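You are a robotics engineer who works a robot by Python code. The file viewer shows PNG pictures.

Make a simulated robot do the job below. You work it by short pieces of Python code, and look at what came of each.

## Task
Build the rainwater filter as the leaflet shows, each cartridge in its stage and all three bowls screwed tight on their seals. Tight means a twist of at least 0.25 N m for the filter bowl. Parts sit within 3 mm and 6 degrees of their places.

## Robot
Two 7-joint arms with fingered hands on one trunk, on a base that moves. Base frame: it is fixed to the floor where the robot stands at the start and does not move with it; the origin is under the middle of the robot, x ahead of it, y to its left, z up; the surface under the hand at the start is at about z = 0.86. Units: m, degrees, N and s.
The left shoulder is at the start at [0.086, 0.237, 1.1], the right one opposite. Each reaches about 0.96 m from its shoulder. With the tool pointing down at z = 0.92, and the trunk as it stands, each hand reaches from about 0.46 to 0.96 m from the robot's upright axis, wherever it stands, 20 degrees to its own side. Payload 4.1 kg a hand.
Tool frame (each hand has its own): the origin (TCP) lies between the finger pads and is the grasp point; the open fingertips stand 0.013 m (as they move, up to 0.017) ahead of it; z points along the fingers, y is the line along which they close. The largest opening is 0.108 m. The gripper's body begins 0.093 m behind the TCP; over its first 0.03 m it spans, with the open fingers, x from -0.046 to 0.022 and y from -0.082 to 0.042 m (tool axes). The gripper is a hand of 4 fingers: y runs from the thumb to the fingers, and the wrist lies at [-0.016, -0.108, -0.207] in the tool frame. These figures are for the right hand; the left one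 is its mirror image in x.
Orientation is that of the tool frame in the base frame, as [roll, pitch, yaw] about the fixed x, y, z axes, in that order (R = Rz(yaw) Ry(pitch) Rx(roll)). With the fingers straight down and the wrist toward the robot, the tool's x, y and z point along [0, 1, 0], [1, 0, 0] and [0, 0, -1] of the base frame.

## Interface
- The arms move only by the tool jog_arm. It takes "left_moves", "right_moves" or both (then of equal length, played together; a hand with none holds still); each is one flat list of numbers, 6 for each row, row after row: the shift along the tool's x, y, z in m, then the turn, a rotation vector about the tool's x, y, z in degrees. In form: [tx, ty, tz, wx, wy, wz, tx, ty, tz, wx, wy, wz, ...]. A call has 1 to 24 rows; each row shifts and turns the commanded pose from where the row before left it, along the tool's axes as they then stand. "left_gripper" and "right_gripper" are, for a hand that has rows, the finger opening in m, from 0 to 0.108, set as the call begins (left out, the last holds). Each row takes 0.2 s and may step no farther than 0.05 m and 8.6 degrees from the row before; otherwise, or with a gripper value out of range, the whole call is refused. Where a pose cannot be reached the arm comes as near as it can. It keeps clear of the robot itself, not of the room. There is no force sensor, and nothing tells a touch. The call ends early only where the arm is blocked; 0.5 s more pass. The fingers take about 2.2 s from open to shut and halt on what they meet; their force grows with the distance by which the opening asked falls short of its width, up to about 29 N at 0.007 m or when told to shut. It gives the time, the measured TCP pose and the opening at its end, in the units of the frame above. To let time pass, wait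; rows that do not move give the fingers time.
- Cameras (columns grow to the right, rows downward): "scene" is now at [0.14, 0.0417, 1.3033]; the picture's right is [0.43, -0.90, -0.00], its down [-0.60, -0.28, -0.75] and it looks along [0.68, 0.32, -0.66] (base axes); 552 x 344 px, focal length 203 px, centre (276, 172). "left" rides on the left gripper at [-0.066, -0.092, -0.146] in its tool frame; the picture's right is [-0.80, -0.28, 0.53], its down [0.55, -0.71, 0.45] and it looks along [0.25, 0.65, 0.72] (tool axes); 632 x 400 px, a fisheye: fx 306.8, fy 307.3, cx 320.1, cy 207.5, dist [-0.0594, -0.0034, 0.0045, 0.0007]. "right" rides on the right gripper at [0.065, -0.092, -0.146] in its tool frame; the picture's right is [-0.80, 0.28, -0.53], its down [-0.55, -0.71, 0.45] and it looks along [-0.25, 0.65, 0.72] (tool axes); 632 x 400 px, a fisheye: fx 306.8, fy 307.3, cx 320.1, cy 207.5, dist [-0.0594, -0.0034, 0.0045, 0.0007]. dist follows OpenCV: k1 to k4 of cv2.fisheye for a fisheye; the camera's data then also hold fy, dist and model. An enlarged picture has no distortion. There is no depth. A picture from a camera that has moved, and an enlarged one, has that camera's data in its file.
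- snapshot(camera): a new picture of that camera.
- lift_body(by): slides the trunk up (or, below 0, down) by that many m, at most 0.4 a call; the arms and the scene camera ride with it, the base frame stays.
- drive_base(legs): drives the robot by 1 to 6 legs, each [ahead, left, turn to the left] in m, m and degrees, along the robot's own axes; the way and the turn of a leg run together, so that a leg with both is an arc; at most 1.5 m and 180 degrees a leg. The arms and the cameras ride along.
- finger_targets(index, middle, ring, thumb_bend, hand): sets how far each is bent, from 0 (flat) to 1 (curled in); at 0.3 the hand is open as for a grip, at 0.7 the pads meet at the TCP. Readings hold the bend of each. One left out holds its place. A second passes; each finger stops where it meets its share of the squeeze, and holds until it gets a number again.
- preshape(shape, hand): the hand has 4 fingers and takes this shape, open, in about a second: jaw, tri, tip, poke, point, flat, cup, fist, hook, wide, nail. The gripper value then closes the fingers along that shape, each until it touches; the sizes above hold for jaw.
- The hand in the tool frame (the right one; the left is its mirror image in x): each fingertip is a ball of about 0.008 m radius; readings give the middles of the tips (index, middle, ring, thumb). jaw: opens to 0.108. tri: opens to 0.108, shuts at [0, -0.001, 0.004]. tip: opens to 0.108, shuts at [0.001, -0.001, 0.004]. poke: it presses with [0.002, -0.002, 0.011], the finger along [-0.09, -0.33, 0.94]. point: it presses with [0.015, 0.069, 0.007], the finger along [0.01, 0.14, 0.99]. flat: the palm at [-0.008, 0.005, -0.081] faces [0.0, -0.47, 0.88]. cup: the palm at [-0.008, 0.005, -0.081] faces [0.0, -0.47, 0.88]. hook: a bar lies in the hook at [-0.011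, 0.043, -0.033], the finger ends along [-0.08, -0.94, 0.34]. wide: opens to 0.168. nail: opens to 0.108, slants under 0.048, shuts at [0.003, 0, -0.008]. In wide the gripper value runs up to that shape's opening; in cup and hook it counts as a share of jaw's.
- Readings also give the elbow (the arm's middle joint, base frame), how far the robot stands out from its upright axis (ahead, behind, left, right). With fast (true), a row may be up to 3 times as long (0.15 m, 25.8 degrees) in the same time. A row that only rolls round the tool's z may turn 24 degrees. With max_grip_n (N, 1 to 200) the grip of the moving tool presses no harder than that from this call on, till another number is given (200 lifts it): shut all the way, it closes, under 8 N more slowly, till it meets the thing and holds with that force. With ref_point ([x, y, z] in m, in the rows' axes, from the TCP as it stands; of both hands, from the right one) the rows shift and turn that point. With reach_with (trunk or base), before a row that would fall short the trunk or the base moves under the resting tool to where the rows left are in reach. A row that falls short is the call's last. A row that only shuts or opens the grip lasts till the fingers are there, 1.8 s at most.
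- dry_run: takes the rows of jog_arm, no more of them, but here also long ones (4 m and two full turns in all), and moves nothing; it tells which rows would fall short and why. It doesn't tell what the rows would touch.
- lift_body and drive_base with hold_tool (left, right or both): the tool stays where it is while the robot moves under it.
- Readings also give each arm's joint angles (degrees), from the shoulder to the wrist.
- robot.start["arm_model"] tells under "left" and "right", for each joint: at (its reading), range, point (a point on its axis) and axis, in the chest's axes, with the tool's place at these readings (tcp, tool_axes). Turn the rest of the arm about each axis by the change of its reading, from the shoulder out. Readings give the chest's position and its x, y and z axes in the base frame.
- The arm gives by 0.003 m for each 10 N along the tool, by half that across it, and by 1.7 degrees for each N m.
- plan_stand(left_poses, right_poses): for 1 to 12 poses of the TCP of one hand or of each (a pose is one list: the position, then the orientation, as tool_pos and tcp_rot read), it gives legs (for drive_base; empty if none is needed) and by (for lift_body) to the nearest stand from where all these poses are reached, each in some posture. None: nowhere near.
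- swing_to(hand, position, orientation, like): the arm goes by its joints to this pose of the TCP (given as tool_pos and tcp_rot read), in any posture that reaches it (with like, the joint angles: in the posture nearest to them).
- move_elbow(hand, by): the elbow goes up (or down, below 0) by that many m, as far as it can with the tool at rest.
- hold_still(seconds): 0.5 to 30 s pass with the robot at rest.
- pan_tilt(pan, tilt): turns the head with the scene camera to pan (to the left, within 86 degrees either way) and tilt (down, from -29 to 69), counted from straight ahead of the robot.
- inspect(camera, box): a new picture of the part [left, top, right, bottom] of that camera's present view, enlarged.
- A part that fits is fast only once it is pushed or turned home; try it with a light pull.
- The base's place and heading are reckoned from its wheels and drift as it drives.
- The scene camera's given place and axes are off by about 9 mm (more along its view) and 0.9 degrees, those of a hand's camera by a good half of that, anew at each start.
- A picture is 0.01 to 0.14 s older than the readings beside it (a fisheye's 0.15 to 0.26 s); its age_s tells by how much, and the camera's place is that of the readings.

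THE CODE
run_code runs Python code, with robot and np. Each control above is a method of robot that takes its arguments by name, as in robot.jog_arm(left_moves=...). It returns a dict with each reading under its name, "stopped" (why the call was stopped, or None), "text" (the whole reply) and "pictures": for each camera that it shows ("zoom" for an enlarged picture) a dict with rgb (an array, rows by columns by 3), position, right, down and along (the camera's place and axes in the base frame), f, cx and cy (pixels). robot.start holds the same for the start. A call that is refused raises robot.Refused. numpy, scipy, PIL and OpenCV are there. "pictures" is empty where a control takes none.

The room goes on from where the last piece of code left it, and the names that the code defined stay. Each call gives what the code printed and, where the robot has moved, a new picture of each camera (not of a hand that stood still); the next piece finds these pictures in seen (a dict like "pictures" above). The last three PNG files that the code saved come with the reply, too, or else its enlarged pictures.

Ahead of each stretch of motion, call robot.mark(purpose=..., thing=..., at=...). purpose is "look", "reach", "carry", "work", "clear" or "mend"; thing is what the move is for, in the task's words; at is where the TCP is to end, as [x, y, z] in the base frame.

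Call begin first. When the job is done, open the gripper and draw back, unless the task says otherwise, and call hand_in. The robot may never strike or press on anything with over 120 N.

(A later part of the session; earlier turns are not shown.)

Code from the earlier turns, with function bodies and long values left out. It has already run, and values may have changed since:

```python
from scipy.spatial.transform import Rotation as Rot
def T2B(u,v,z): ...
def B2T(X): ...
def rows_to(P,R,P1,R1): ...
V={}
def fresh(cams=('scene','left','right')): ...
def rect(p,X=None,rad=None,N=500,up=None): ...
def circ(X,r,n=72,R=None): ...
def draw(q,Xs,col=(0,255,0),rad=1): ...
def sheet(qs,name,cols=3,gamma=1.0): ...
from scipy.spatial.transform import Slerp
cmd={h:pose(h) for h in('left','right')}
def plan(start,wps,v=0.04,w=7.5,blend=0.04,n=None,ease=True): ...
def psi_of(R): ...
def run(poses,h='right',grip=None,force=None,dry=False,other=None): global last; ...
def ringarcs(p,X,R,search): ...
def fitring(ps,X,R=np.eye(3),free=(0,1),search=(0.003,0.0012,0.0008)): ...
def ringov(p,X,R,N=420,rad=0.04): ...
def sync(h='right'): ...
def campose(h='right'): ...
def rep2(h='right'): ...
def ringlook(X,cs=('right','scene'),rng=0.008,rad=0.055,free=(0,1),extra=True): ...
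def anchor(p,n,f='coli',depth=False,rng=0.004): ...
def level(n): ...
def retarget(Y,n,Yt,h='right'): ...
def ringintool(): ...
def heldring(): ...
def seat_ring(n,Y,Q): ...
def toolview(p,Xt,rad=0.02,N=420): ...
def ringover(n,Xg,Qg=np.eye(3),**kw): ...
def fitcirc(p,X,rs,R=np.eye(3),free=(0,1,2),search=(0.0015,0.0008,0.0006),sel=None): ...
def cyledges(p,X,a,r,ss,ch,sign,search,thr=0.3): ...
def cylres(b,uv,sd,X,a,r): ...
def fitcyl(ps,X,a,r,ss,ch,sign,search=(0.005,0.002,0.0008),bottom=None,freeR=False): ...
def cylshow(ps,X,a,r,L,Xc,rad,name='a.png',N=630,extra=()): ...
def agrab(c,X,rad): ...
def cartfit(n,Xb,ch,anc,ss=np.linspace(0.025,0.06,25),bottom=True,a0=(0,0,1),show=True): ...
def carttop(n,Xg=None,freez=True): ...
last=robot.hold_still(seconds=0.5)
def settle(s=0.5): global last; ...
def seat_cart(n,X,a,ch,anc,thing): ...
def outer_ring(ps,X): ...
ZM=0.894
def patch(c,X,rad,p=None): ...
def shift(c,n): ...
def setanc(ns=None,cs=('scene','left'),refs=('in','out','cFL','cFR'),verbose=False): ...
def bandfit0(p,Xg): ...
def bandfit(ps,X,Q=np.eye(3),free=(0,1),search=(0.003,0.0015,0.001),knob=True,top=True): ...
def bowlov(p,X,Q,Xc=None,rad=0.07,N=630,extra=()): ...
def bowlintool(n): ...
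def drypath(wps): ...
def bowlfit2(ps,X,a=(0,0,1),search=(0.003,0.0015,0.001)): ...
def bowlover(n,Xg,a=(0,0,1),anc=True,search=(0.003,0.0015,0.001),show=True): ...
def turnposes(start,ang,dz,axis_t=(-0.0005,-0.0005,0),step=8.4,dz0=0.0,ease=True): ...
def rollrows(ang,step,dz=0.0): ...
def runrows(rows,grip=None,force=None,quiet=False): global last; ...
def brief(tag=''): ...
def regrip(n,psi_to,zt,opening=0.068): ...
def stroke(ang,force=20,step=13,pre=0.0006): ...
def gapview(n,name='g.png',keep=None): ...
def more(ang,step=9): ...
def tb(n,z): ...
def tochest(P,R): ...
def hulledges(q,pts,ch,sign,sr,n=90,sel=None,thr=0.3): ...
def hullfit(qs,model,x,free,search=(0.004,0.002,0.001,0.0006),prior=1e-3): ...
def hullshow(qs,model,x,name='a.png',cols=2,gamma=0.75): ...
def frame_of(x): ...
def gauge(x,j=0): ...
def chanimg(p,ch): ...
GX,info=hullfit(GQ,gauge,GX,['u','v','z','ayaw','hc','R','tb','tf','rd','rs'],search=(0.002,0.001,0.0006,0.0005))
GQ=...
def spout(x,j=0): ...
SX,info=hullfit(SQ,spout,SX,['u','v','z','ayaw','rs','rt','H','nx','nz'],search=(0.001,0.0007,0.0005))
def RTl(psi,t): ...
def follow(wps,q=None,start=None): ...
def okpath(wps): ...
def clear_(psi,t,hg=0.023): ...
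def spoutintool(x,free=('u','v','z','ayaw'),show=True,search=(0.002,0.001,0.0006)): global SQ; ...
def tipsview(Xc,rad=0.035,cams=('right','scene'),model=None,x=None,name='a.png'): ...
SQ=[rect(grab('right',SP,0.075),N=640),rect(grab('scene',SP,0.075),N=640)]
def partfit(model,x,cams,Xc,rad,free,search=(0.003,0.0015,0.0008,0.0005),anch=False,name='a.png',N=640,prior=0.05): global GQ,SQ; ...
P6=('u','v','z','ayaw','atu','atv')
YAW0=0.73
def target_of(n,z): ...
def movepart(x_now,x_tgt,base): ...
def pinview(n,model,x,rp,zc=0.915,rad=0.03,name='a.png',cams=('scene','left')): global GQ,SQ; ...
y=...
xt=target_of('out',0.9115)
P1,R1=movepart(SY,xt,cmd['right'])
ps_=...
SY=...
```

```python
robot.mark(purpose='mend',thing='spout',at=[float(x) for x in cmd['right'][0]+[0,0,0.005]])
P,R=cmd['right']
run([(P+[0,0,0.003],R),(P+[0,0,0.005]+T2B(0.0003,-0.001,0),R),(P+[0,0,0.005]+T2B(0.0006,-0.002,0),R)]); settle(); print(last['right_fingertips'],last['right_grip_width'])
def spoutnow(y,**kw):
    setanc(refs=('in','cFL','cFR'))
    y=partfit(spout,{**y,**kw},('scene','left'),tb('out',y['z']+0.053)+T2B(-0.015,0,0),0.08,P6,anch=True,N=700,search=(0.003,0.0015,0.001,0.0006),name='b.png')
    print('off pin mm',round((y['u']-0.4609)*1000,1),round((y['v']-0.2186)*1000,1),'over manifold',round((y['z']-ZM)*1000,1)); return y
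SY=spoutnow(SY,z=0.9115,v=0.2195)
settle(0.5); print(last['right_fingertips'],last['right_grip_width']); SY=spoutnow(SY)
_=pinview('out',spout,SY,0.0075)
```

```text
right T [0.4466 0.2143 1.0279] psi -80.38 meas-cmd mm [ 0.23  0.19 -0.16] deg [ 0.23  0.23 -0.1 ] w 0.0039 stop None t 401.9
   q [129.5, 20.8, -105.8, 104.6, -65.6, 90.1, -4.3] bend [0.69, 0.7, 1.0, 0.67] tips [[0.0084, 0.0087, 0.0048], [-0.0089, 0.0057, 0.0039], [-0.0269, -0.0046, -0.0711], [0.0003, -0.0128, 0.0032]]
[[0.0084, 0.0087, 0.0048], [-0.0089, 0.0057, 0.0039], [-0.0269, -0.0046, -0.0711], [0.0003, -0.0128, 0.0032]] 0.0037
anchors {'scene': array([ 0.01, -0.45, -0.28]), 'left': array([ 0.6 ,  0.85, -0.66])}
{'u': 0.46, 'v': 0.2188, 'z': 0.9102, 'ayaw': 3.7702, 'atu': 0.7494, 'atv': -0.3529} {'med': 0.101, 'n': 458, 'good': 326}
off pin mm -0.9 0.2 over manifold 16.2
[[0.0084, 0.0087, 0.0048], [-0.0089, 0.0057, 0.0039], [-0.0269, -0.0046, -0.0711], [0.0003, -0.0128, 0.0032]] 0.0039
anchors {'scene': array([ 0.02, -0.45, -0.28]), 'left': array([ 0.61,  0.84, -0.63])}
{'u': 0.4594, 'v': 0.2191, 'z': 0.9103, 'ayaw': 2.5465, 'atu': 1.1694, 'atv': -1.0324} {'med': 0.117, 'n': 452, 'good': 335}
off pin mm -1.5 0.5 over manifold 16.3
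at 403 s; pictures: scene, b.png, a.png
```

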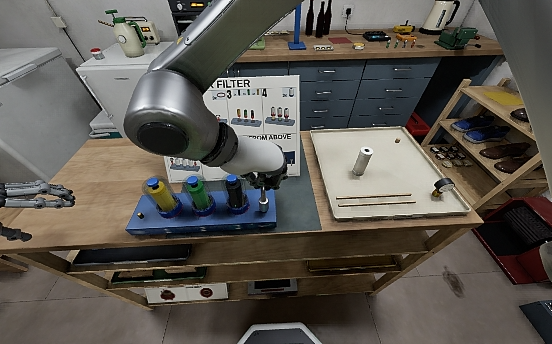

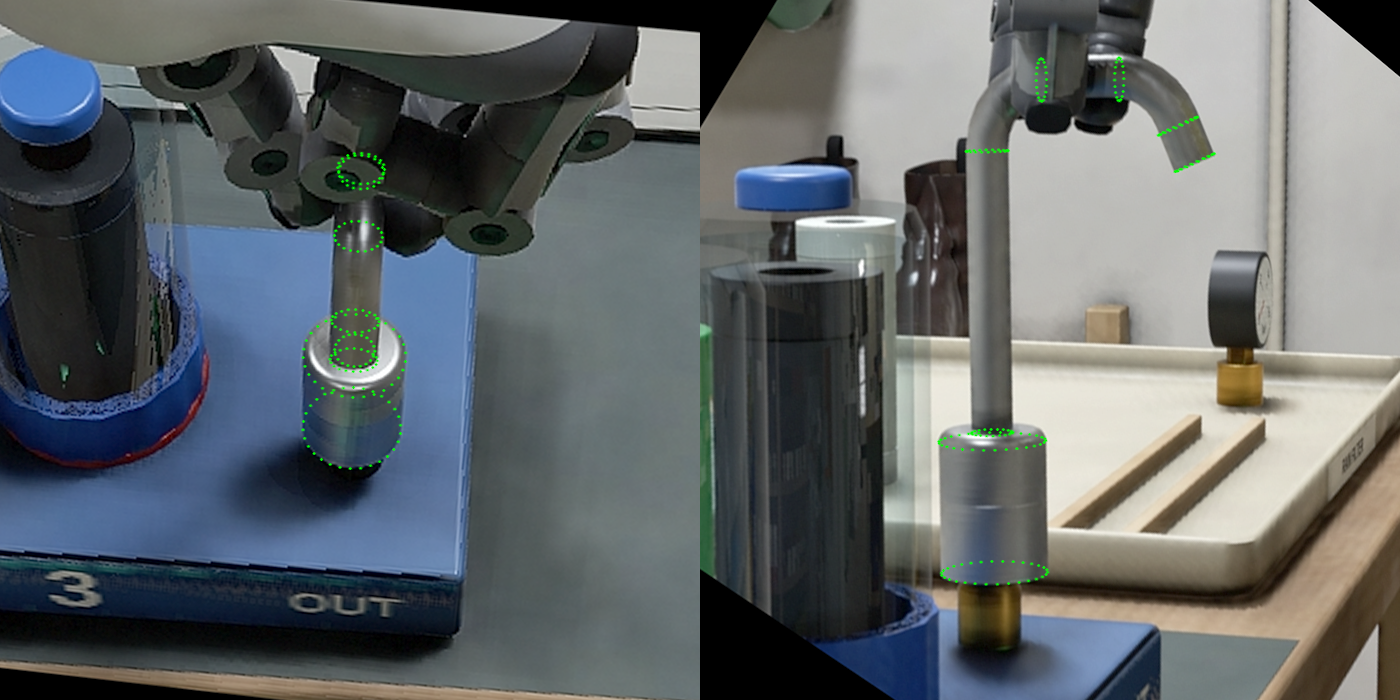

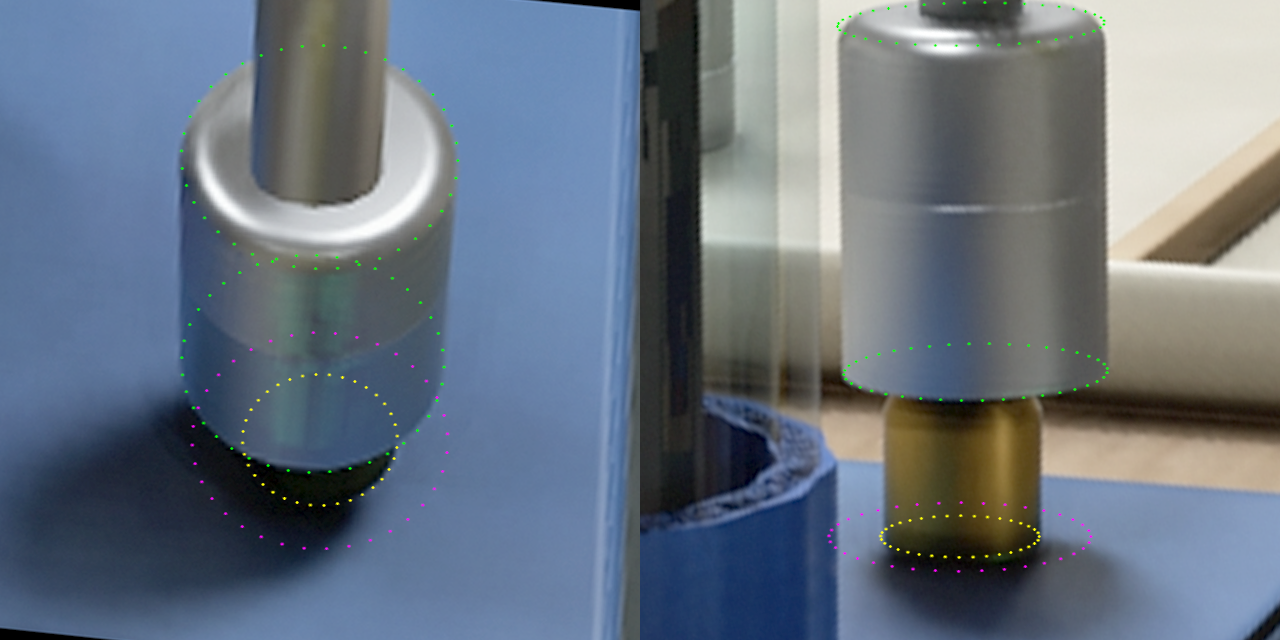

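```python
robot.mark(purpose='carry',thing='spout',at=[float(x) for x in cmd['right'][0]-[0,0,0.017]])
P,R=cmd['right']; Q=P+T2B(0.0019,-0.0005,0)
run([(Q-[0,0,0.0003],R),(Q-[0,0,0.002],R),(Q-[0,0,0.0045],R)]); settle(); print(last['right_fingertips'],last['right_grip_width'])
SY=spoutnow(SY,z=0.907,u=0.4609)
_=pinview('out',spout,SY,0.0075)
```

```text
right T [0.447  0.2139 1.0251] psi -80.38 meas-cmd mm [-1.25  0.28  1.54] deg [ 0.23  0.23 -0.1 ] w 0.0036 stop None t 404.1
   q [129.1, 20.5, -106.0, 104.4, -66.0, 89.8, -4.1] bend [0.69, 0.7, 1.0, 0.67] tips [[0.0084, 0.0087, 0.0048], [-0.0089, 0.0057, 0.0039], [-0.0269, -0.0046, -0.0711], [0.0003, -0.0128, 0.0032]]
[[0.0084, 0.0087, 0.0048], [-0.0089, 0.0057, 0.0039], [-0.0269, -0.0046, -0.0711], [0.0, -0.0125, 0.0044]] 0.0028
anchors {'scene': array([ 0.02, -0.45, -0.29]), 'left': array([ 0.62,  0.82, -0.59])}
{'u': 0.4605, 'v': 0.2181, 'z': 0.9056, 'ayaw': 2.458, 'atu': 1.3609, 'atv': -0.4758} {'med': 0.1, 'n': 443, 'good': 316}
off pin mm -0.4 -0.5 over manifold 11.6
at 405 s; pictures: scene, right, b.png, a.png
```

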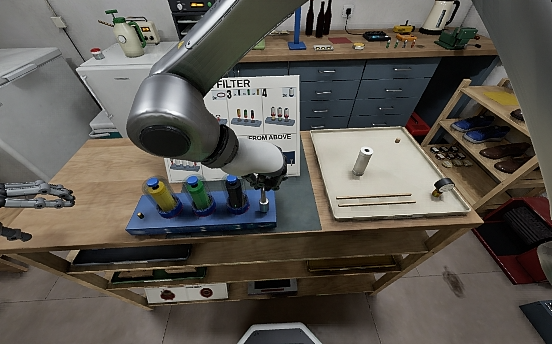

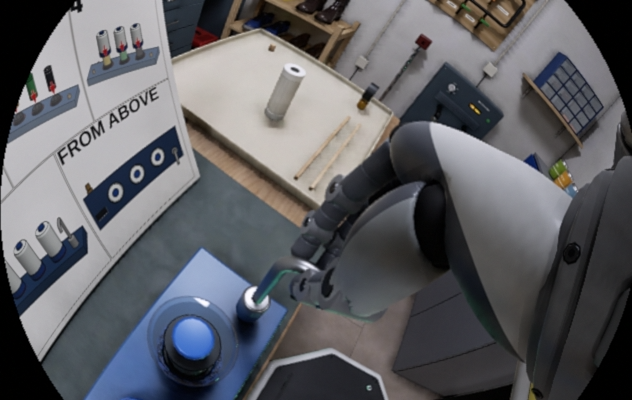

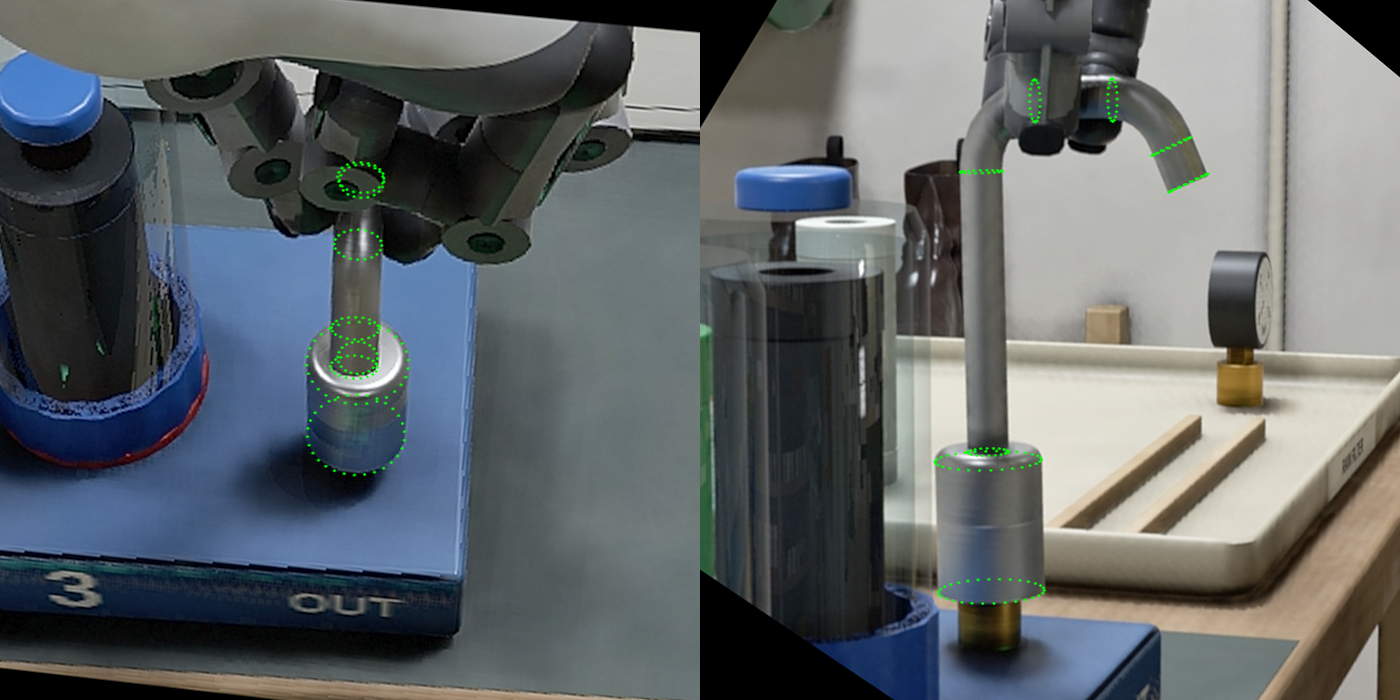

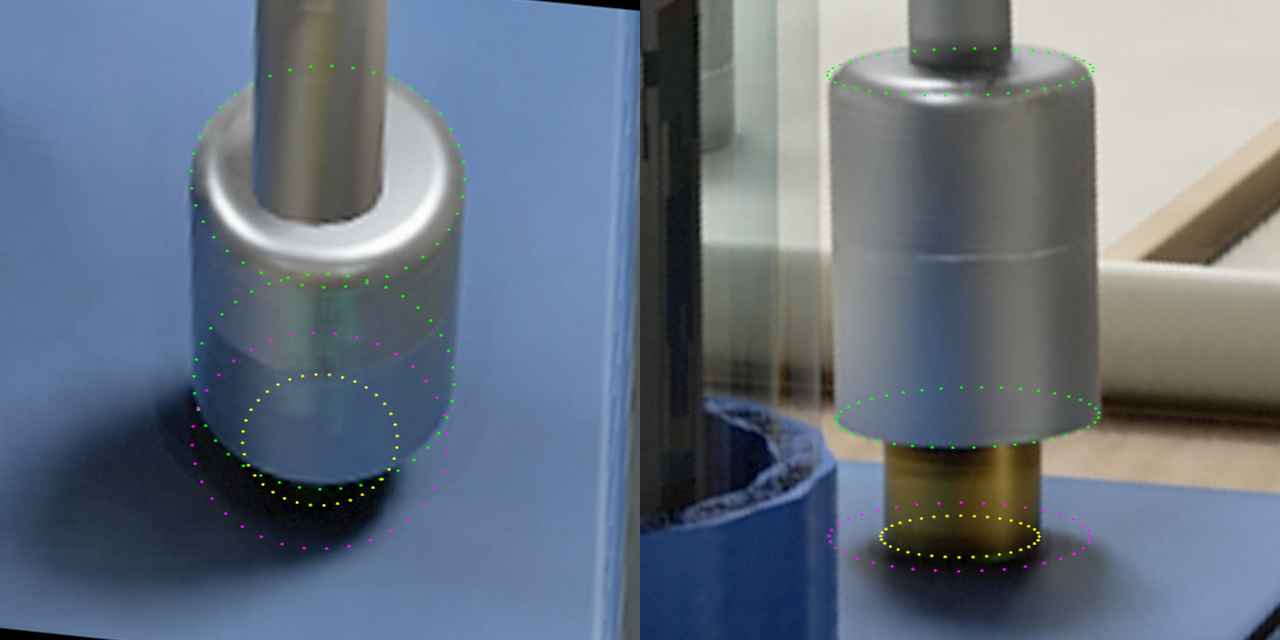

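```python
xt=dict(SY); xt.update(u=0.4609,v=0.2185,ayaw=YAW0,atu=0.,atv=0.)
P1,R1=movepart(SY,xt,cmd['right'])
robot.mark(purpose='work',thing='spout',at=[float(x) for x in P1-[0,0,0.013]])
P,R=cmd['right']; sl=Slerp([0,1],Rot.from_matrix([R,R1]))
run([(0.5*(P+P1)-[0,0,0.001],sl(0.5).as_matrix()),(P1-[0,0,0.003],R1),(P1-[0,0,0.006],R1),(P1-[0,0,0.009],R1),(P1-[0,0,0.0115],R1)]); settle(); print(last['right_fingertips'],last['right_grip_width'])
SY=spoutnow(xt,z=0.897)
_=pinview('out',spout,SY,0.0075)
```

```text
right T [0.445  0.2144 1.0133] psi -82.09 meas-cmd mm [-0.77 -0.97  1.53] deg [-0.23  0.02 -0.05] w 0.0039 stop None t 406.3
   q [129.4, 18.4, -107.5, 104.2, -65.7, 88.8, -1.1] bend [0.69, 0.7, 1.0, 0.67] tips [[0.0084, 0.0087, 0.0048], [-0.0094, 0.007, 0.0041], [-0.0269, -0.0046, -0.0711], [-0.0002, -0.0138, 0.0023]]
[[0.0084, 0.0087, 0.0048], [-0.0094, 0.007, 0.0041], [-0.0269, -0.0046, -0.0711], [-0.0002, -0.0138, 0.0023]] 0.0039
anchors {'scene': array([-0.01, -0.39, -0.29]), 'left': array([ 0.61,  0.87, -0.69])}
{'u': 0.4607, 'v': 0.2183, 'z': 0.8944, 'ayaw': -0.243, 'atu': 0.2641, 'atv': -0.5874} {'med': 0.112, 'n': 394, 'good': 288}
off pin mm -0.2 -0.3 over manifold 0.4
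at 407 s; pictures: scene, right, b.png, a.png
```

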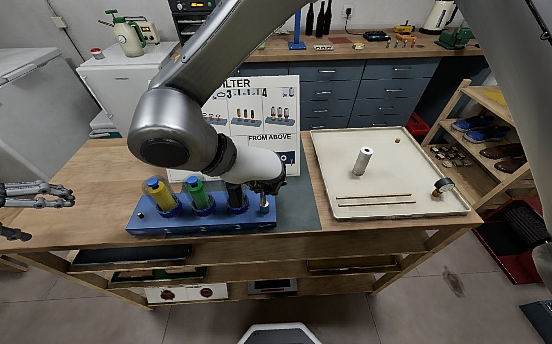

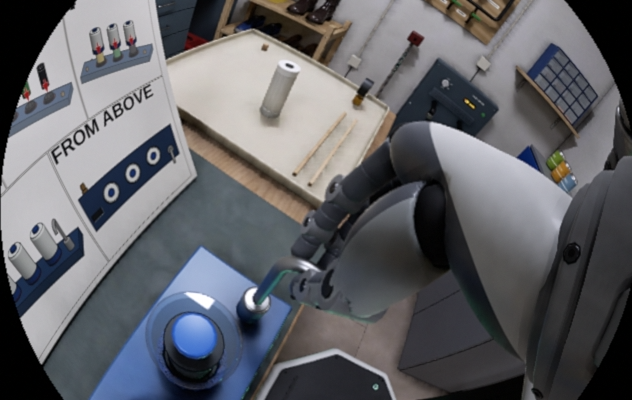

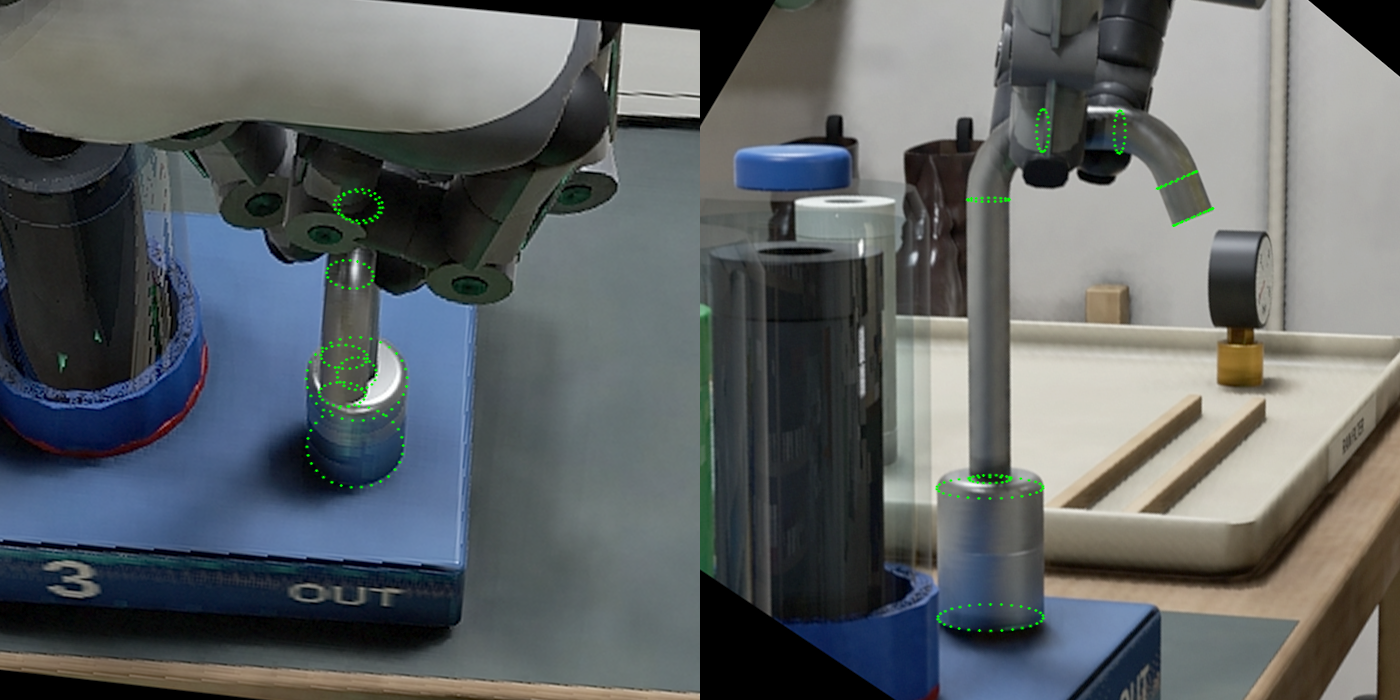

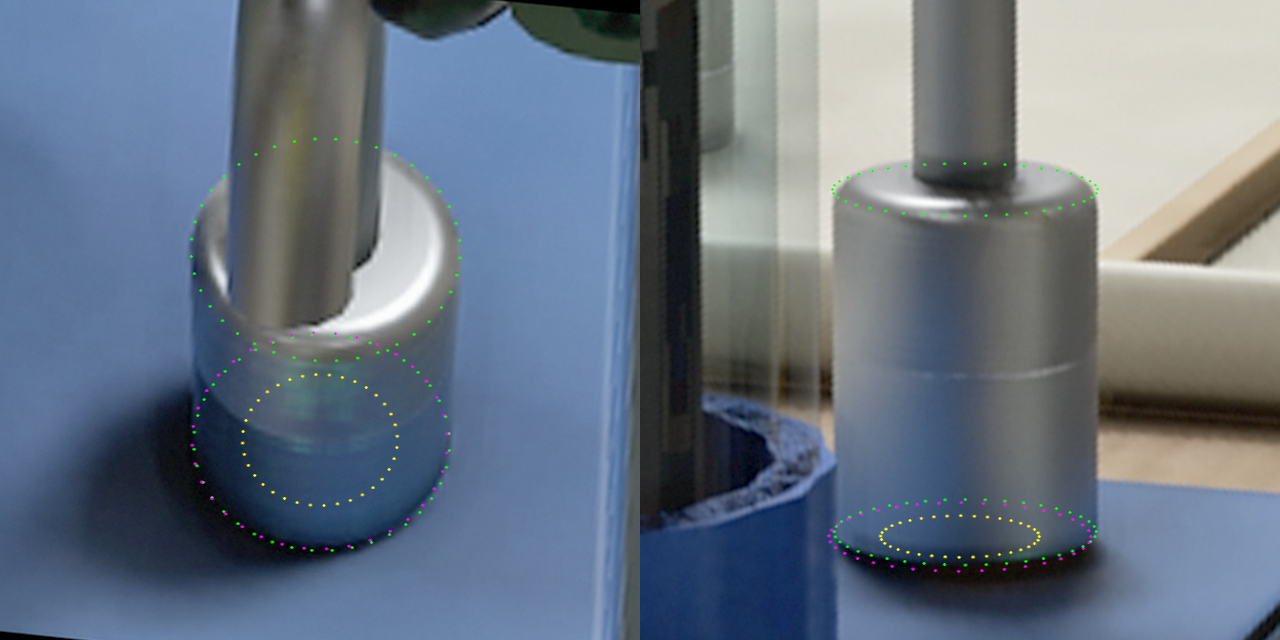

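```python
xt=dict(SY); xt.update(ayaw=YAW0,atu=0.,atv=0.)
P1,R1=movepart(SY,xt,cmd['right'])
run([(P1-[0,0,0.0015],R1),(P1-[0,0,0.003],R1),(P1-[0,0,0.0045],R1)],grip=0.0,force=14); settle(); print(last['right_fingertips'],last['right_grip_width'])
SY=spoutnow(xt,z=0.894)
_=pinview('out',spout,SY,0.0075)
```

```text
right T [0.4435 0.2168 1.0092] psi -81.35 meas-cmd mm [-1.77  0.48  1.98] deg [ 0.13 -0.16 -0.27] w 0.0039 stop None t 407.9
   q [129.4, 17.7, -107.5, 104.3, -66.2, 88.7, -0.9] bend [0.68, 0.7, 1.0, 0.67] tips [[0.0102, 0.0092, 0.0039], [-0.0089, 0.0058, 0.0039], [-0.0269, -0.0046, -0.0711], [0.0005, -0.0116, 0.0027]]
[[0.0102, 0.0092, 0.0039], [-0.0089, 0.0058, 0.0039], [-0.0269, -0.0046, -0.0711], [0.0005, -0.0116, 0.0027]] 0.0038
anchors {'scene': array([-0.03, -0.34, -0.24]), 'left': array([ 0.6 ,  0.82, -0.61])}
{'u': 0.461, 'v': 0.2185, 'z': 0.8934, 'ayaw': 1.3125, 'atu': -0.0869, 'atv': -0.058} {'med': 0.116, 'n': 398, 'good': 270}
off pin mm 0.1 -0.1 over manifold -0.6
at 408 s; pictures: scene, b.png, a.png
```

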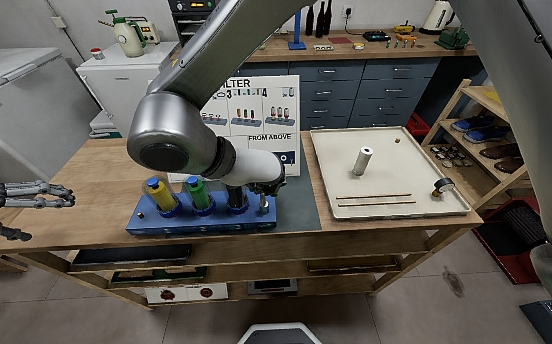

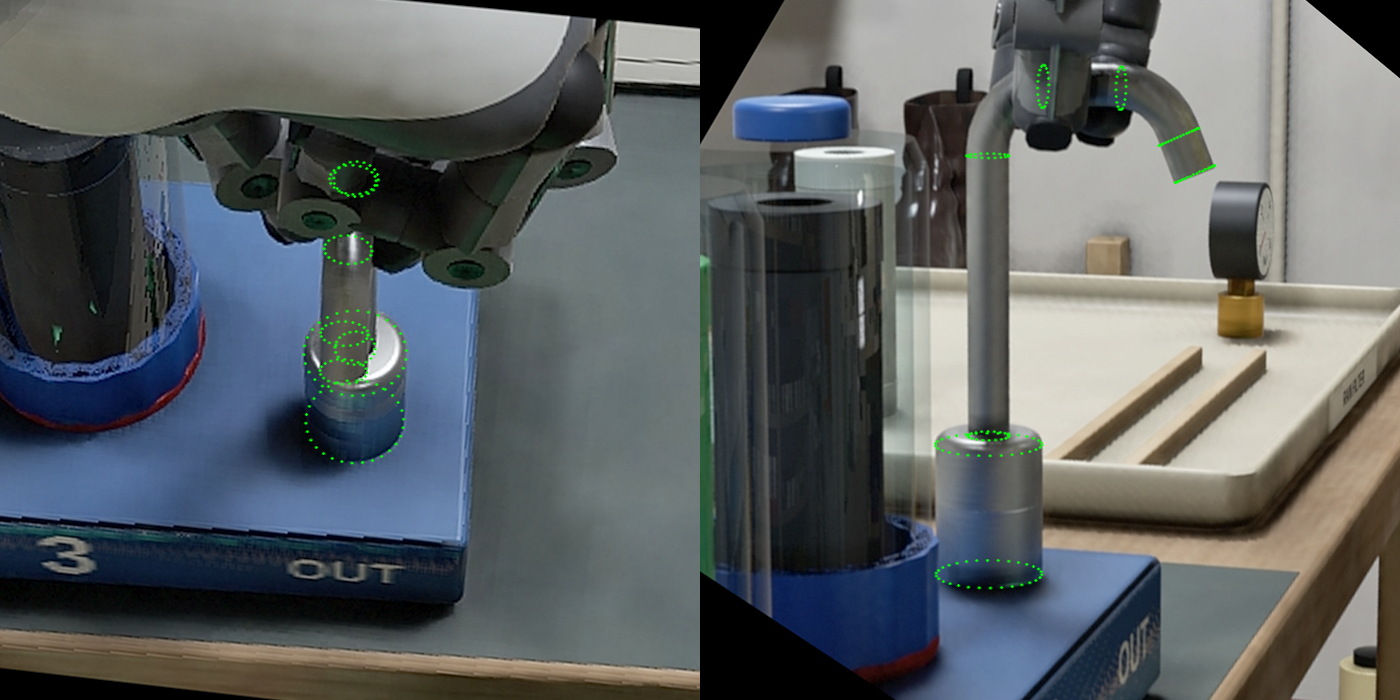

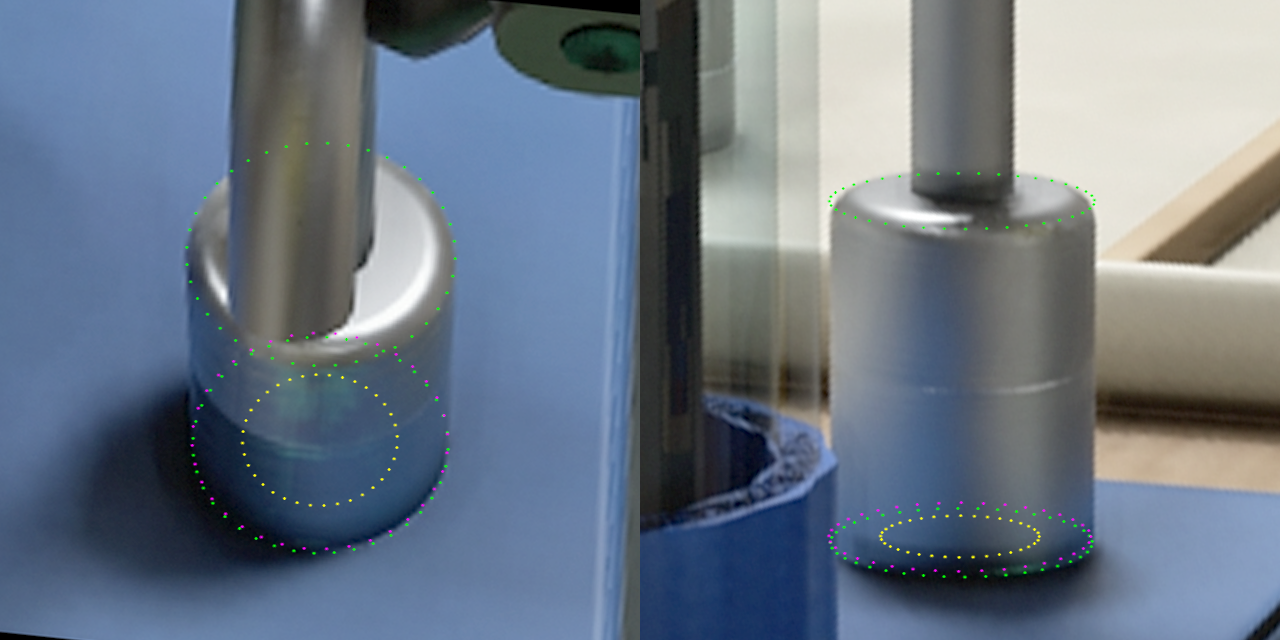

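```python
P,R=cmd['right']; ZH=SY['z']
run([(P+[0,0,0.002],R),(P+[0,0,0.004],R),(P+[0,0,0.006],R)],grip=0.0,force=7); settle(); print(last['right_fingertips'],last['right_grip_width'])
SY=spoutnow(SY,z=0.8945)
_=pinview('out',spout,SY,0.0075)
```

```text
right T [0.4436 0.2155 1.0113] psi -81.44 meas-cmd mm [-1.67 -0.87 -1.92] deg [ 0.08  0.14 -0.37] w 0.0009 stop None t 409.5
   q [129.6, 18.0, -107.3, 104.3, -66.0, 88.9, -1.2] bend [0.67, 0.7, 1.0, 0.68] tips [[0.0089, 0.0095, 0.005], [-0.0078, 0.007, 0.0052], [-0.0269, -0.0046, -0.0711], [-0.0001, -0.0126, 0.0041]]
[[0.0104, 0.0096, 0.0046], [-0.0092, 0.0077, 0.0035], [-0.0269, -0.0046, -0.0711], [-0.0001, -0.0126, 0.0041]] 0.0018
anchors {'scene': array([-0.01, -0.46, -0.32]), 'left': array([ 0.57,  0.85, -0.69])}
{'u': 0.461, 'v': 0.2184, 'z': 0.8933, 'ayaw': 1.6598, 'atu': -0.133, 'atv': 0.1258} {'med': 0.126, 'n': 403, 'good': 284}
off pin mm 0.1 -0.2 over manifold -0.7
at 410 s; pictures: scene, b.png, a.png
```

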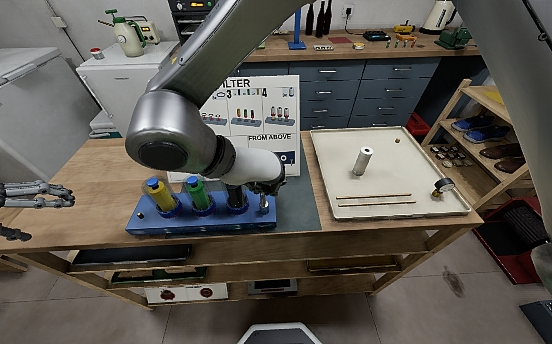

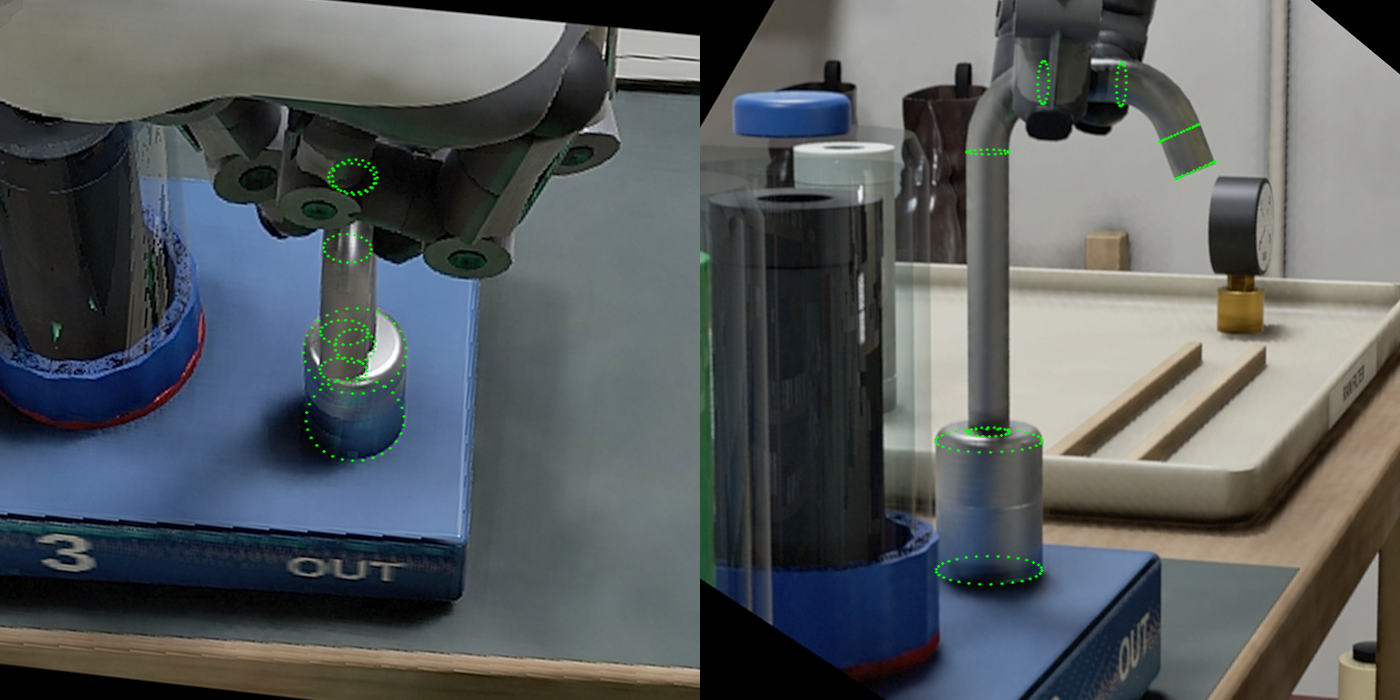

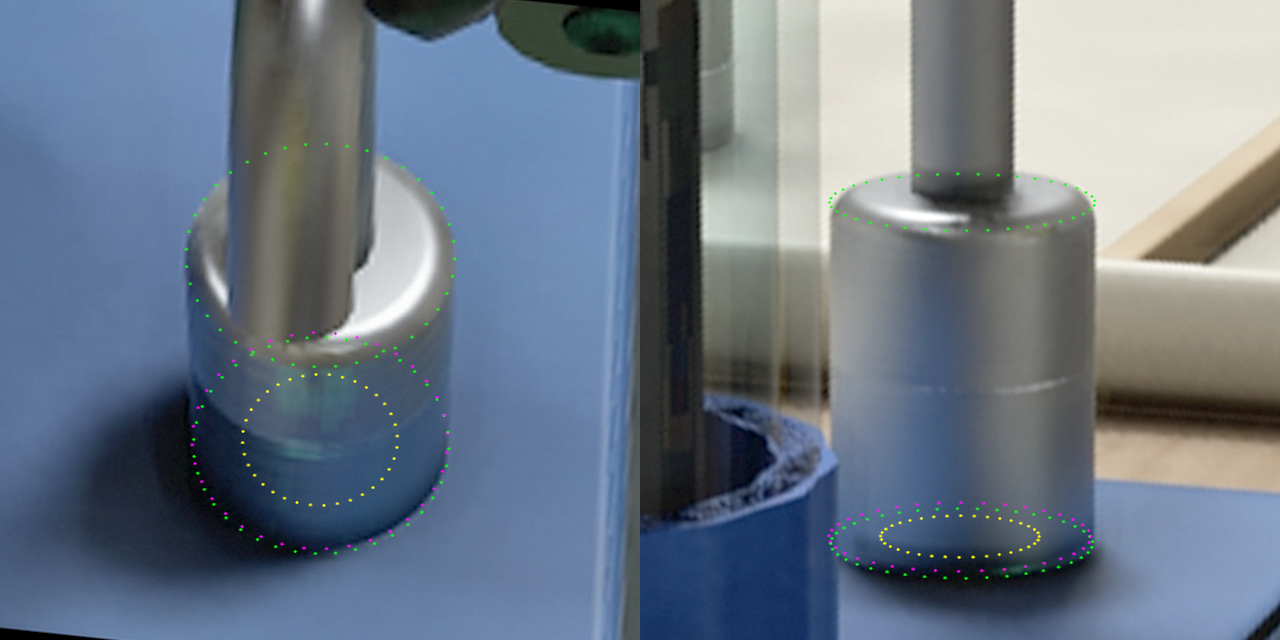

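```python
q0=np.array(last['right_joint angles']); cp=np.array(last['chest position']); ca=np.array(last['chest axes']).T
GQ=[rect(V['N_right_gauge'],N=600),rect(V['I_scene_gauge'],N=600),rect(V['M_right_gauge'],N=600)]
GX.update(atu=0.,atv=0.)
y,info=hullfit(GQ,gauge,GX,['u','v','z','ayaw'],search=(0.003,0.0015,0.0006)); print({k:round(float(y[k]),4) for k in('u','v','z','ayaw')},info)
hullshow(GQ,gauge,y,cols=3)
GO,GR=frame_of(GX); GG=GO+[0,0,0.051]; IG=tb('in',ZM+0.051)
def RTp(psi,t,s): return RTl(psi,t)@Rot.from_euler('x',s,degrees=True).as_matrix()
P,R=cmd['right']
for t,s in((0,0),(-8,0),(-15,0),(-8,-8),(-8,8)):
    R_=RTp(0.7,t,s); wps=[(P+[0,0,0.04],R),(GG+[0,0,0.1],R_),(GG,R_),(GG+[0,0,0.1],R_),(IG+T2B(-0.06,-0.15,0.09),R_),(IG+[0,0,0.05],R_),(IG,R_)]
    print(t,s,B2T(R_[:,2]).round(2),okpath(wps)); o=follow(wps); print('   ',o[2]); print('   ',o[-1])
```

```text
{'u': 0.511, 'v': -0.2909, 'z': 0.8635, 'ayaw': 0.7136} {'med': 0.061, 'n': 449, 'good': 375}
0 0 [ 0.  0. -1.] right hand would fall short: row 6 (row 6: the arm would meet the robot's body; short by 0.03 m and 0.0 degrees; another posture of the arm reaches th
    (array([ 118.,  107., -144.,  110.,  -98.,   26., -154.]), np.float64(0.0), array([ 0.14, -0.4 ,  1.29]), array([ 0.4 , -0.31,  1.12]))
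    (array([127., -13., -98.,  64., -88.,  68., -76.]), np.float64(0.1), array([0.36, 0.23, 1.31]), array([0.35, 0.52, 1.15]))
-8 0 [ 0.   -0.14 -0.99] right hand would fall short: row 6, 7 (row 6: the arm would meet the robot's body; short by 0.061 m and 0.0 degrees; another posture of the arm reache
    (array([ 121.,  104., -144.,  114., -116.,   33., -138.]), np.float64(0.0), array([ 0.15, -0.4 ,  1.31]), array([ 0.4 , -0.28,  1.12]))
    (array([ 129.,  -17., -100.,   56.,  -83.,   74.,  -86.]), np.float64(0.1), array([0.35, 0.25, 1.3 ]), array([0.35, 0.55, 1.15]))
-15 0 [ 0.   -0.26 -0.97] right hand would fall short: row 6, 7 (row 6: the arm would meet the robot's body; short by 0.114 m and 0.0 degrees; no clear posture reaches the last
    (array([ 122.,  101., -144.,  119., -127.,   40., -128.]), np.float64(0.0), array([ 0.17, -0.39,  1.32]), array([ 0.4 , -0.25,  1.12]))
    (array([120., -20., -88.,  49., -99.,  88., -93.]), np.float64(4.8), array([0.36, 0.25, 1.26]), array([0.35, 0.57, 1.15]))
-8 -8 [ 0.14 -0.14 -0.98] right hand would fall short: row 5, 6, 7 (row 5: joint 4 at its end (1 is at the shoulder); short by 0.475 m and 0.0 degrees; no clear posture reaches
    (array([ 122.,  109., -144.,  119., -131.,   30., -127.]), np.float64(0.2), array([ 0.13, -0.4 ,  1.29]), array([ 0.37, -0.28,  1.1 ]))
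    (array([ 139.,  -20., -108.,   59.,  -78.,   67.,  -79.]), np.float64(0.1), array([0.3 , 0.27, 1.32]), array([0.32, 0.55, 1.14]))
-8 8 [-0.14 -0.14 -0.98] right hand would fall short: row 6, 7 (row 6: the arm would meet the robot's body; short by 0.052 m and 0.0 degrees; another posture of the arm reache
    (array([ 115.,  101., -137.,  110., -103.,   38., -148.]), np.float64(0.0), array([ 0.18, -0.39,  1.31]), array([ 0.43, -0.28,  1.13]))
    (array([ 126.,  -16., -101.,   51.,  -75.,   73.,  -93.]), np.float64(0.1), array([0.36, 0.25, 1.29]), array([0.38, 0.55, 1.17]))
at 410 s; pictures: scene, a.png
```

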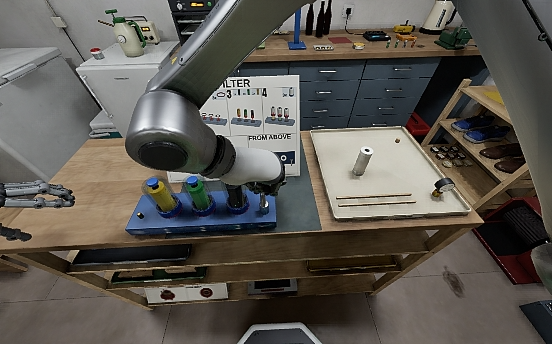

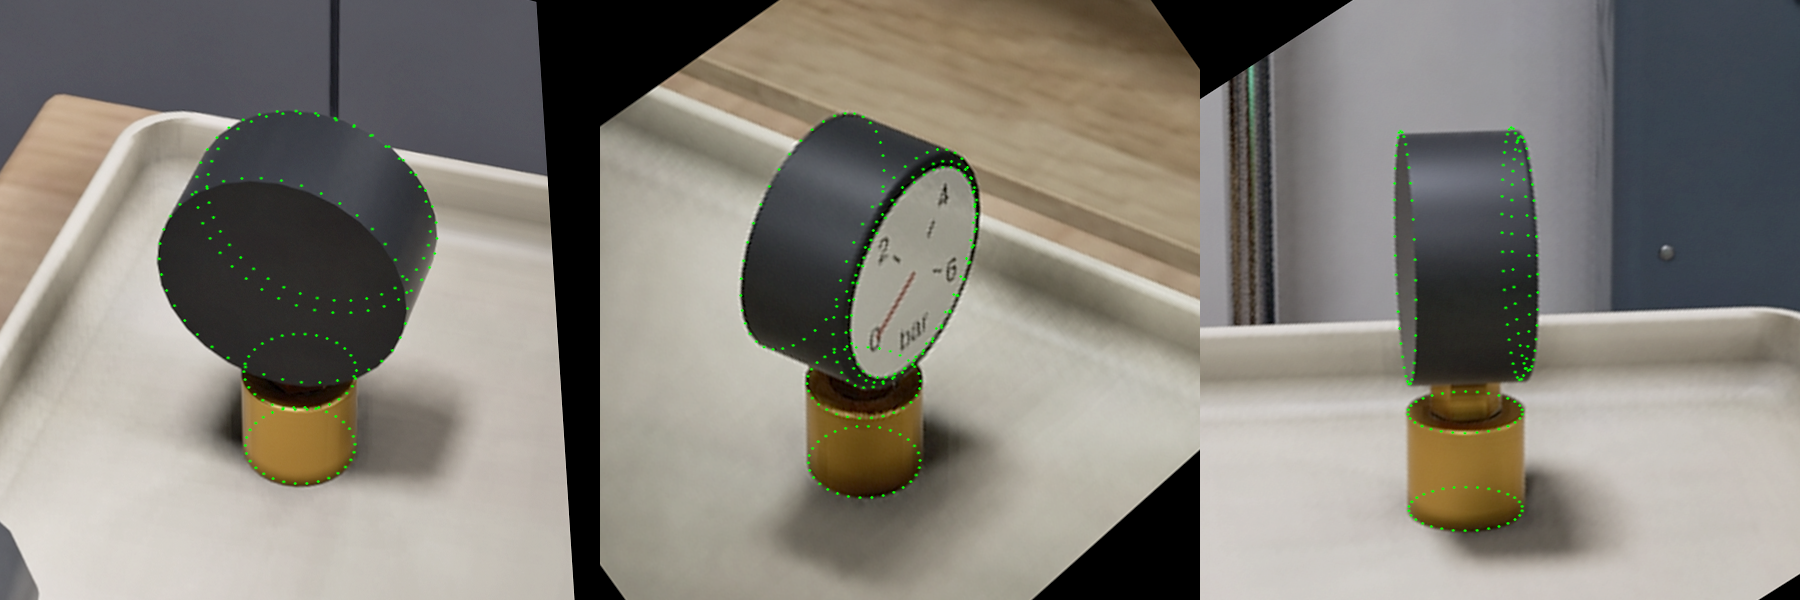

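```python
def okfull(wps):
    rows=[];c=cmd['right']
    for P_,R_ in wps: rows+=list(rows_to(c[0],c[1],P_,R_)); c=(P_,R_)
    return robot.dry_run(right_moves=[float(x) for x in rows])['text'].split('right fingertips')[0].strip()[:330]
for t,s in((0,0),(0,8),(0,15),(0,22),(4,10),(-4,15),(-4,22)):
    R_=RTp(0.7,t,s)
    for name,mid in(('over',[(T2B(0.52,0.15,1.08),R_),(T2B(0.50,0.47,1.08),R_),(IG+[0,0,0.10]+T2B(0,0.015,0),R_)]),('front',[(T2B(0.40,0.12,0.99),R_),(T2B(0.36,0.47,0.98),R_)])):
        wps=[(P+[0,0,0.04],R),(GG+[0,0,0.1],R_),(GG,R_),(GG+[0,0,0.1],R_)]+mid+[(IG+[0,0,0.03],R_),(IG,R_)]
        print(t,s,name,okfull(wps))
```

```text
0 0 over right hand would fall short: row 7 (row 7: the arm would meet the robot's body; short by 0.087 m and 0.0 degrees; another posture of the arm reaches the last pose; with reach_with the robot looks for a place from which the rows are in reach)
0 0 front right hand would fall short: row 5, 6 (row 5: joint 3, 4 at its end (1 is at the shoulder); short by 0.167 m and 1.0 degrees; another posture of the arm reaches the last pose; with reach_with the robot looks for a place from which the rows are in reach)
0 8 over right hand would fall short: row 7 (row 7: the arm would meet the robot's body; short by 0.087 m and 0.0 degrees; another posture of the arm reaches the last pose; with reach_with the robot looks for a place from which the rows are in reach)
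0 8 front every row is in reach
0 15 over right hand would fall short: row 7 (row 7: the arm would meet the robot's body; short by 0.06 m and 0.0 degrees; another posture of the arm reaches the last pose; with reach_with the robot looks for a place from which the rows are in reach)
0 15 front every row is in reach
0 22 over right hand would fall short: row 7 (row 7: the arm would meet the robot's body; short by 0.051 m and 0.0 degrees; another posture of the arm reaches the last pose; with reach_with the robot looks for a place from which the rows are in reach)
0 22 front every row is in reach
4 10 over right hand would fall short: row 7 (row 7: the arm would meet the robot's body; short by 0.073 m and 0.0 degrees; another posture of the arm reaches the last pose; with reach_with the robot looks for a place from which the rows are in reach)
4 10 front every row is in reach
-4 15 over right hand would fall short: row 7, 8 (row 7: the arm would meet the robot's body; short by 0.083 m and 0.0 degrees; another posture of the arm reaches the last pose; with reach_with the robot looks for a place from which the rows are in reach)
-4 15 front right hand would fall short: row 7 (row 7: the arm would meet the robot's body; short by 0.009 m and 0.0 degrees; another posture of the arm reaches the last pose; with reach_with the robot looks for a place from which the rows are in reach)
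-4 22 over right hand would fall short: row 7, 8 (row 7: the arm would meet the robot's body; short by 0.069 m and 0.0 degrees; another posture of the arm reaches the last pose; with reach_with the robot looks for a place from which the rows are in reach)
-4 22 front right hand would fall short: row 7 (row 7: the arm would meet the robot's body; short by 0.018 m and 0.0 degrees; another posture of the arm reaches the last pose; with reach_with the robot looks for a place from which the rows are in reach)
at 410 s; pictures: scene
```

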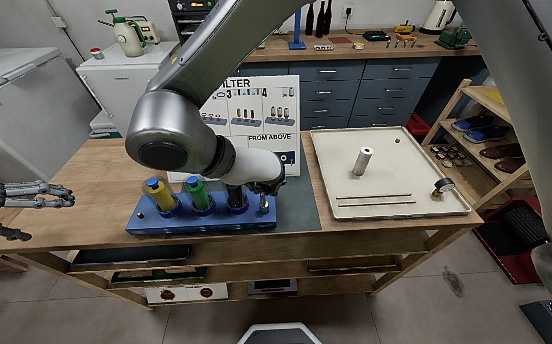

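```python
for t,s in((0,0),(0,3),(3,0)):
    R_=RTp(0.7,t,s); off=T2B(0,0.005,0)
    head=[(P+[0,0,0.04],R),(GG+[0,0,0.1],R_),(GG,R_),(GG+[0,0,0.1],R_),(T2B(0.50,0.12,1.085),R_),(T2B(0.46,0.30,1.085),R_),(T2B(0.385,0.42,1.02),R_),(T2B(0.40,0.53,0.98),R_)]
    for dv in(0,0.015,0.03):
        o_=off+T2B(0,dv,0)
        print(t,s,dv,okfull(head+[(IG+o_+[0,0,0.025],R_),(IG+o_,R_)]))
print(robot.plan_stand(right_poses=[[float(x) for x in np.r_[IG+[0,0,dz],Rot.from_matrix(RTp(0.7,0,0)).as_euler('xyz',degrees=True)]] for dz in(0,0.13)])['text'][:300])
```

```text
0 0 0 right hand would fall short: row 8 (row 8: the arm would meet the robot's body; short by 0.018 m and 0.0 degrees; another posture of the arm reaches the last pose; with reach_with the robot looks for a place from which the rows are in reach)
0 0 0.015 right hand would fall short: row 8 (row 8: the arm would meet the robot's body; short by 0.018 m and 0.0 degrees; another posture of the arm reaches the last pose; with reach_with the robot looks for a place from which the rows are in reach)
0 0 0.03 right hand would fall short: row 8, 9, 10 (row 8: the arm would meet the robot's body; short by 0.018 m and 0.0 degrees; no clear posture reaches the last pose from here; it does with the base 0.071 m ahead and 0.071 to the left; it does with the tool turned by [8.0, 13.0, 0.0] degrees about the base axes; with reach_with the ro
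0 3 0 right hand would fall short: row 8 (row 8: the arm would meet the robot's body; short by 0.02 m and 0.0 degrees; another posture of the arm reaches the last pose; with reach_with the robot looks for a place from which the rows are in reach)
0 3 0.015 right hand would fall short: row 8 (row 8: the arm would meet the robot's body; short by 0.02 m and 0.0 degrees; another posture of the arm reaches the last pose; with reach_with the robot looks for a place from which the rows are in reach)
0 3 0.03 right hand would fall short: row 8, 9, 10 (row 8: the arm would meet the robot's body; short by 0.02 m and 0.0 degrees; no clear posture reaches the last pose from here; it does with the base 0.071 m ahead and 0.071 to the left; it does with the tool turned by [8.0, 13.0, -1.0] degrees about the base axes; with reach_with the ro
3 0 0 right hand would fall short: row 8 (row 8: the arm would meet the robot's body; short by 0.009 m and 0.0 degrees; another posture of the arm reaches the last pose; with reach_with the robot looks for a place from which the rows are in reach)
3 0 0.015 right hand would fall short: row 8 (row 8: the arm would meet the robot's body; short by 0.009 m and 0.0 degrees; another posture of the arm reaches the last pose; with reach_with the robot looks for a place from which the rows are in reach)
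3 0 0.03 right hand would fall short: row 8, 9, 10 (row 8: the arm would meet the robot's body; short by 0.009 m and 0.0 degrees; another posture of the arm reaches the last pose; with reach_with the robot looks for a place from which the rows are in reach)
legs: [[0.0, 0.075, 0.0]]
by: 0.0
at 410 s; pictures: scene
```

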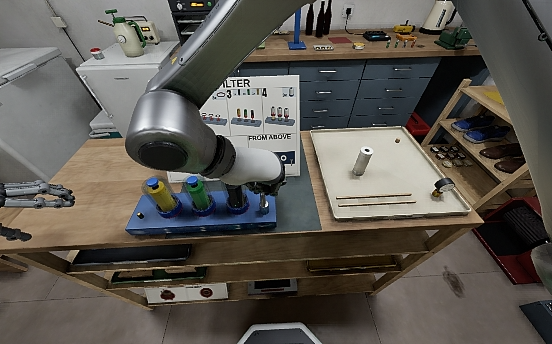

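```python
sh=T2B(0,-0.15,0)
for t,s in((0,0),(-6,0),(-10,0)):
    R_=RTp(0.7,t,s); off=T2B(0,0.002,0)
    head=[(P+[0,0,0.04],R),(GG+[0,0,0.1],R_),(GG,R_),(GG+[0,0,0.11],R_),(T2B(0.51,0.10,1.09)+sh,R_),(T2B(0.48,0.46,1.09)+sh,R_),(IG+[0,0,0.14]+T2B(0,0.012,0)+sh,R_)]
    wps=head+[(IG+off+sh+[0,0,0.025],R_),(IG+off+sh,R_),(IG+off+sh+T2B(0,0.04,0.12),R_)]
    print(t,s,okfull(wps)); o=follow(wps); print('   ',o[2]); print('   ',o[-2])
```

```text
0 0 every row is in reach
    (array([ 118.,  107., -144.,  110.,  -98.,   26., -154.]), np.float64(0.0), array([ 0.14, -0.4 ,  1.29]), array([ 0.4 , -0.31,  1.12]))
    (array([ 134.,    4., -108.,   97.,  -92.,   57.,  -59.]), np.float64(0.0), array([0.38, 0.15, 1.4 ]), array([0.35, 0.37, 1.15]))
-6 0 every row is in reach
    (array([ 121.,  105., -144.,  113., -112.,   31., -142.]), np.float64(0.0), array([ 0.15, -0.4 ,  1.3 ]), array([ 0.4 , -0.29,  1.12]))
    (array([ 135.,    1., -108.,   93.,  -87.,   60.,  -67.]), np.float64(0.0), array([0.37, 0.17, 1.39]), array([0.35, 0.39, 1.15]))
-10 0 every row is in reach
    (array([ 122.,  103., -144.,  116., -119.,   35., -135.]), np.float64(0.0), array([ 0.16, -0.4 ,  1.31]), array([ 0.4 , -0.27,  1.12]))
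    (array([ 135.,   -0., -109.,   90.,  -84.,   63.,  -71.]), np.float64(0.0), array([0.37, 0.18, 1.39]), array([0.35, 0.41, 1.15]))
at 410 s; pictures: scene
```

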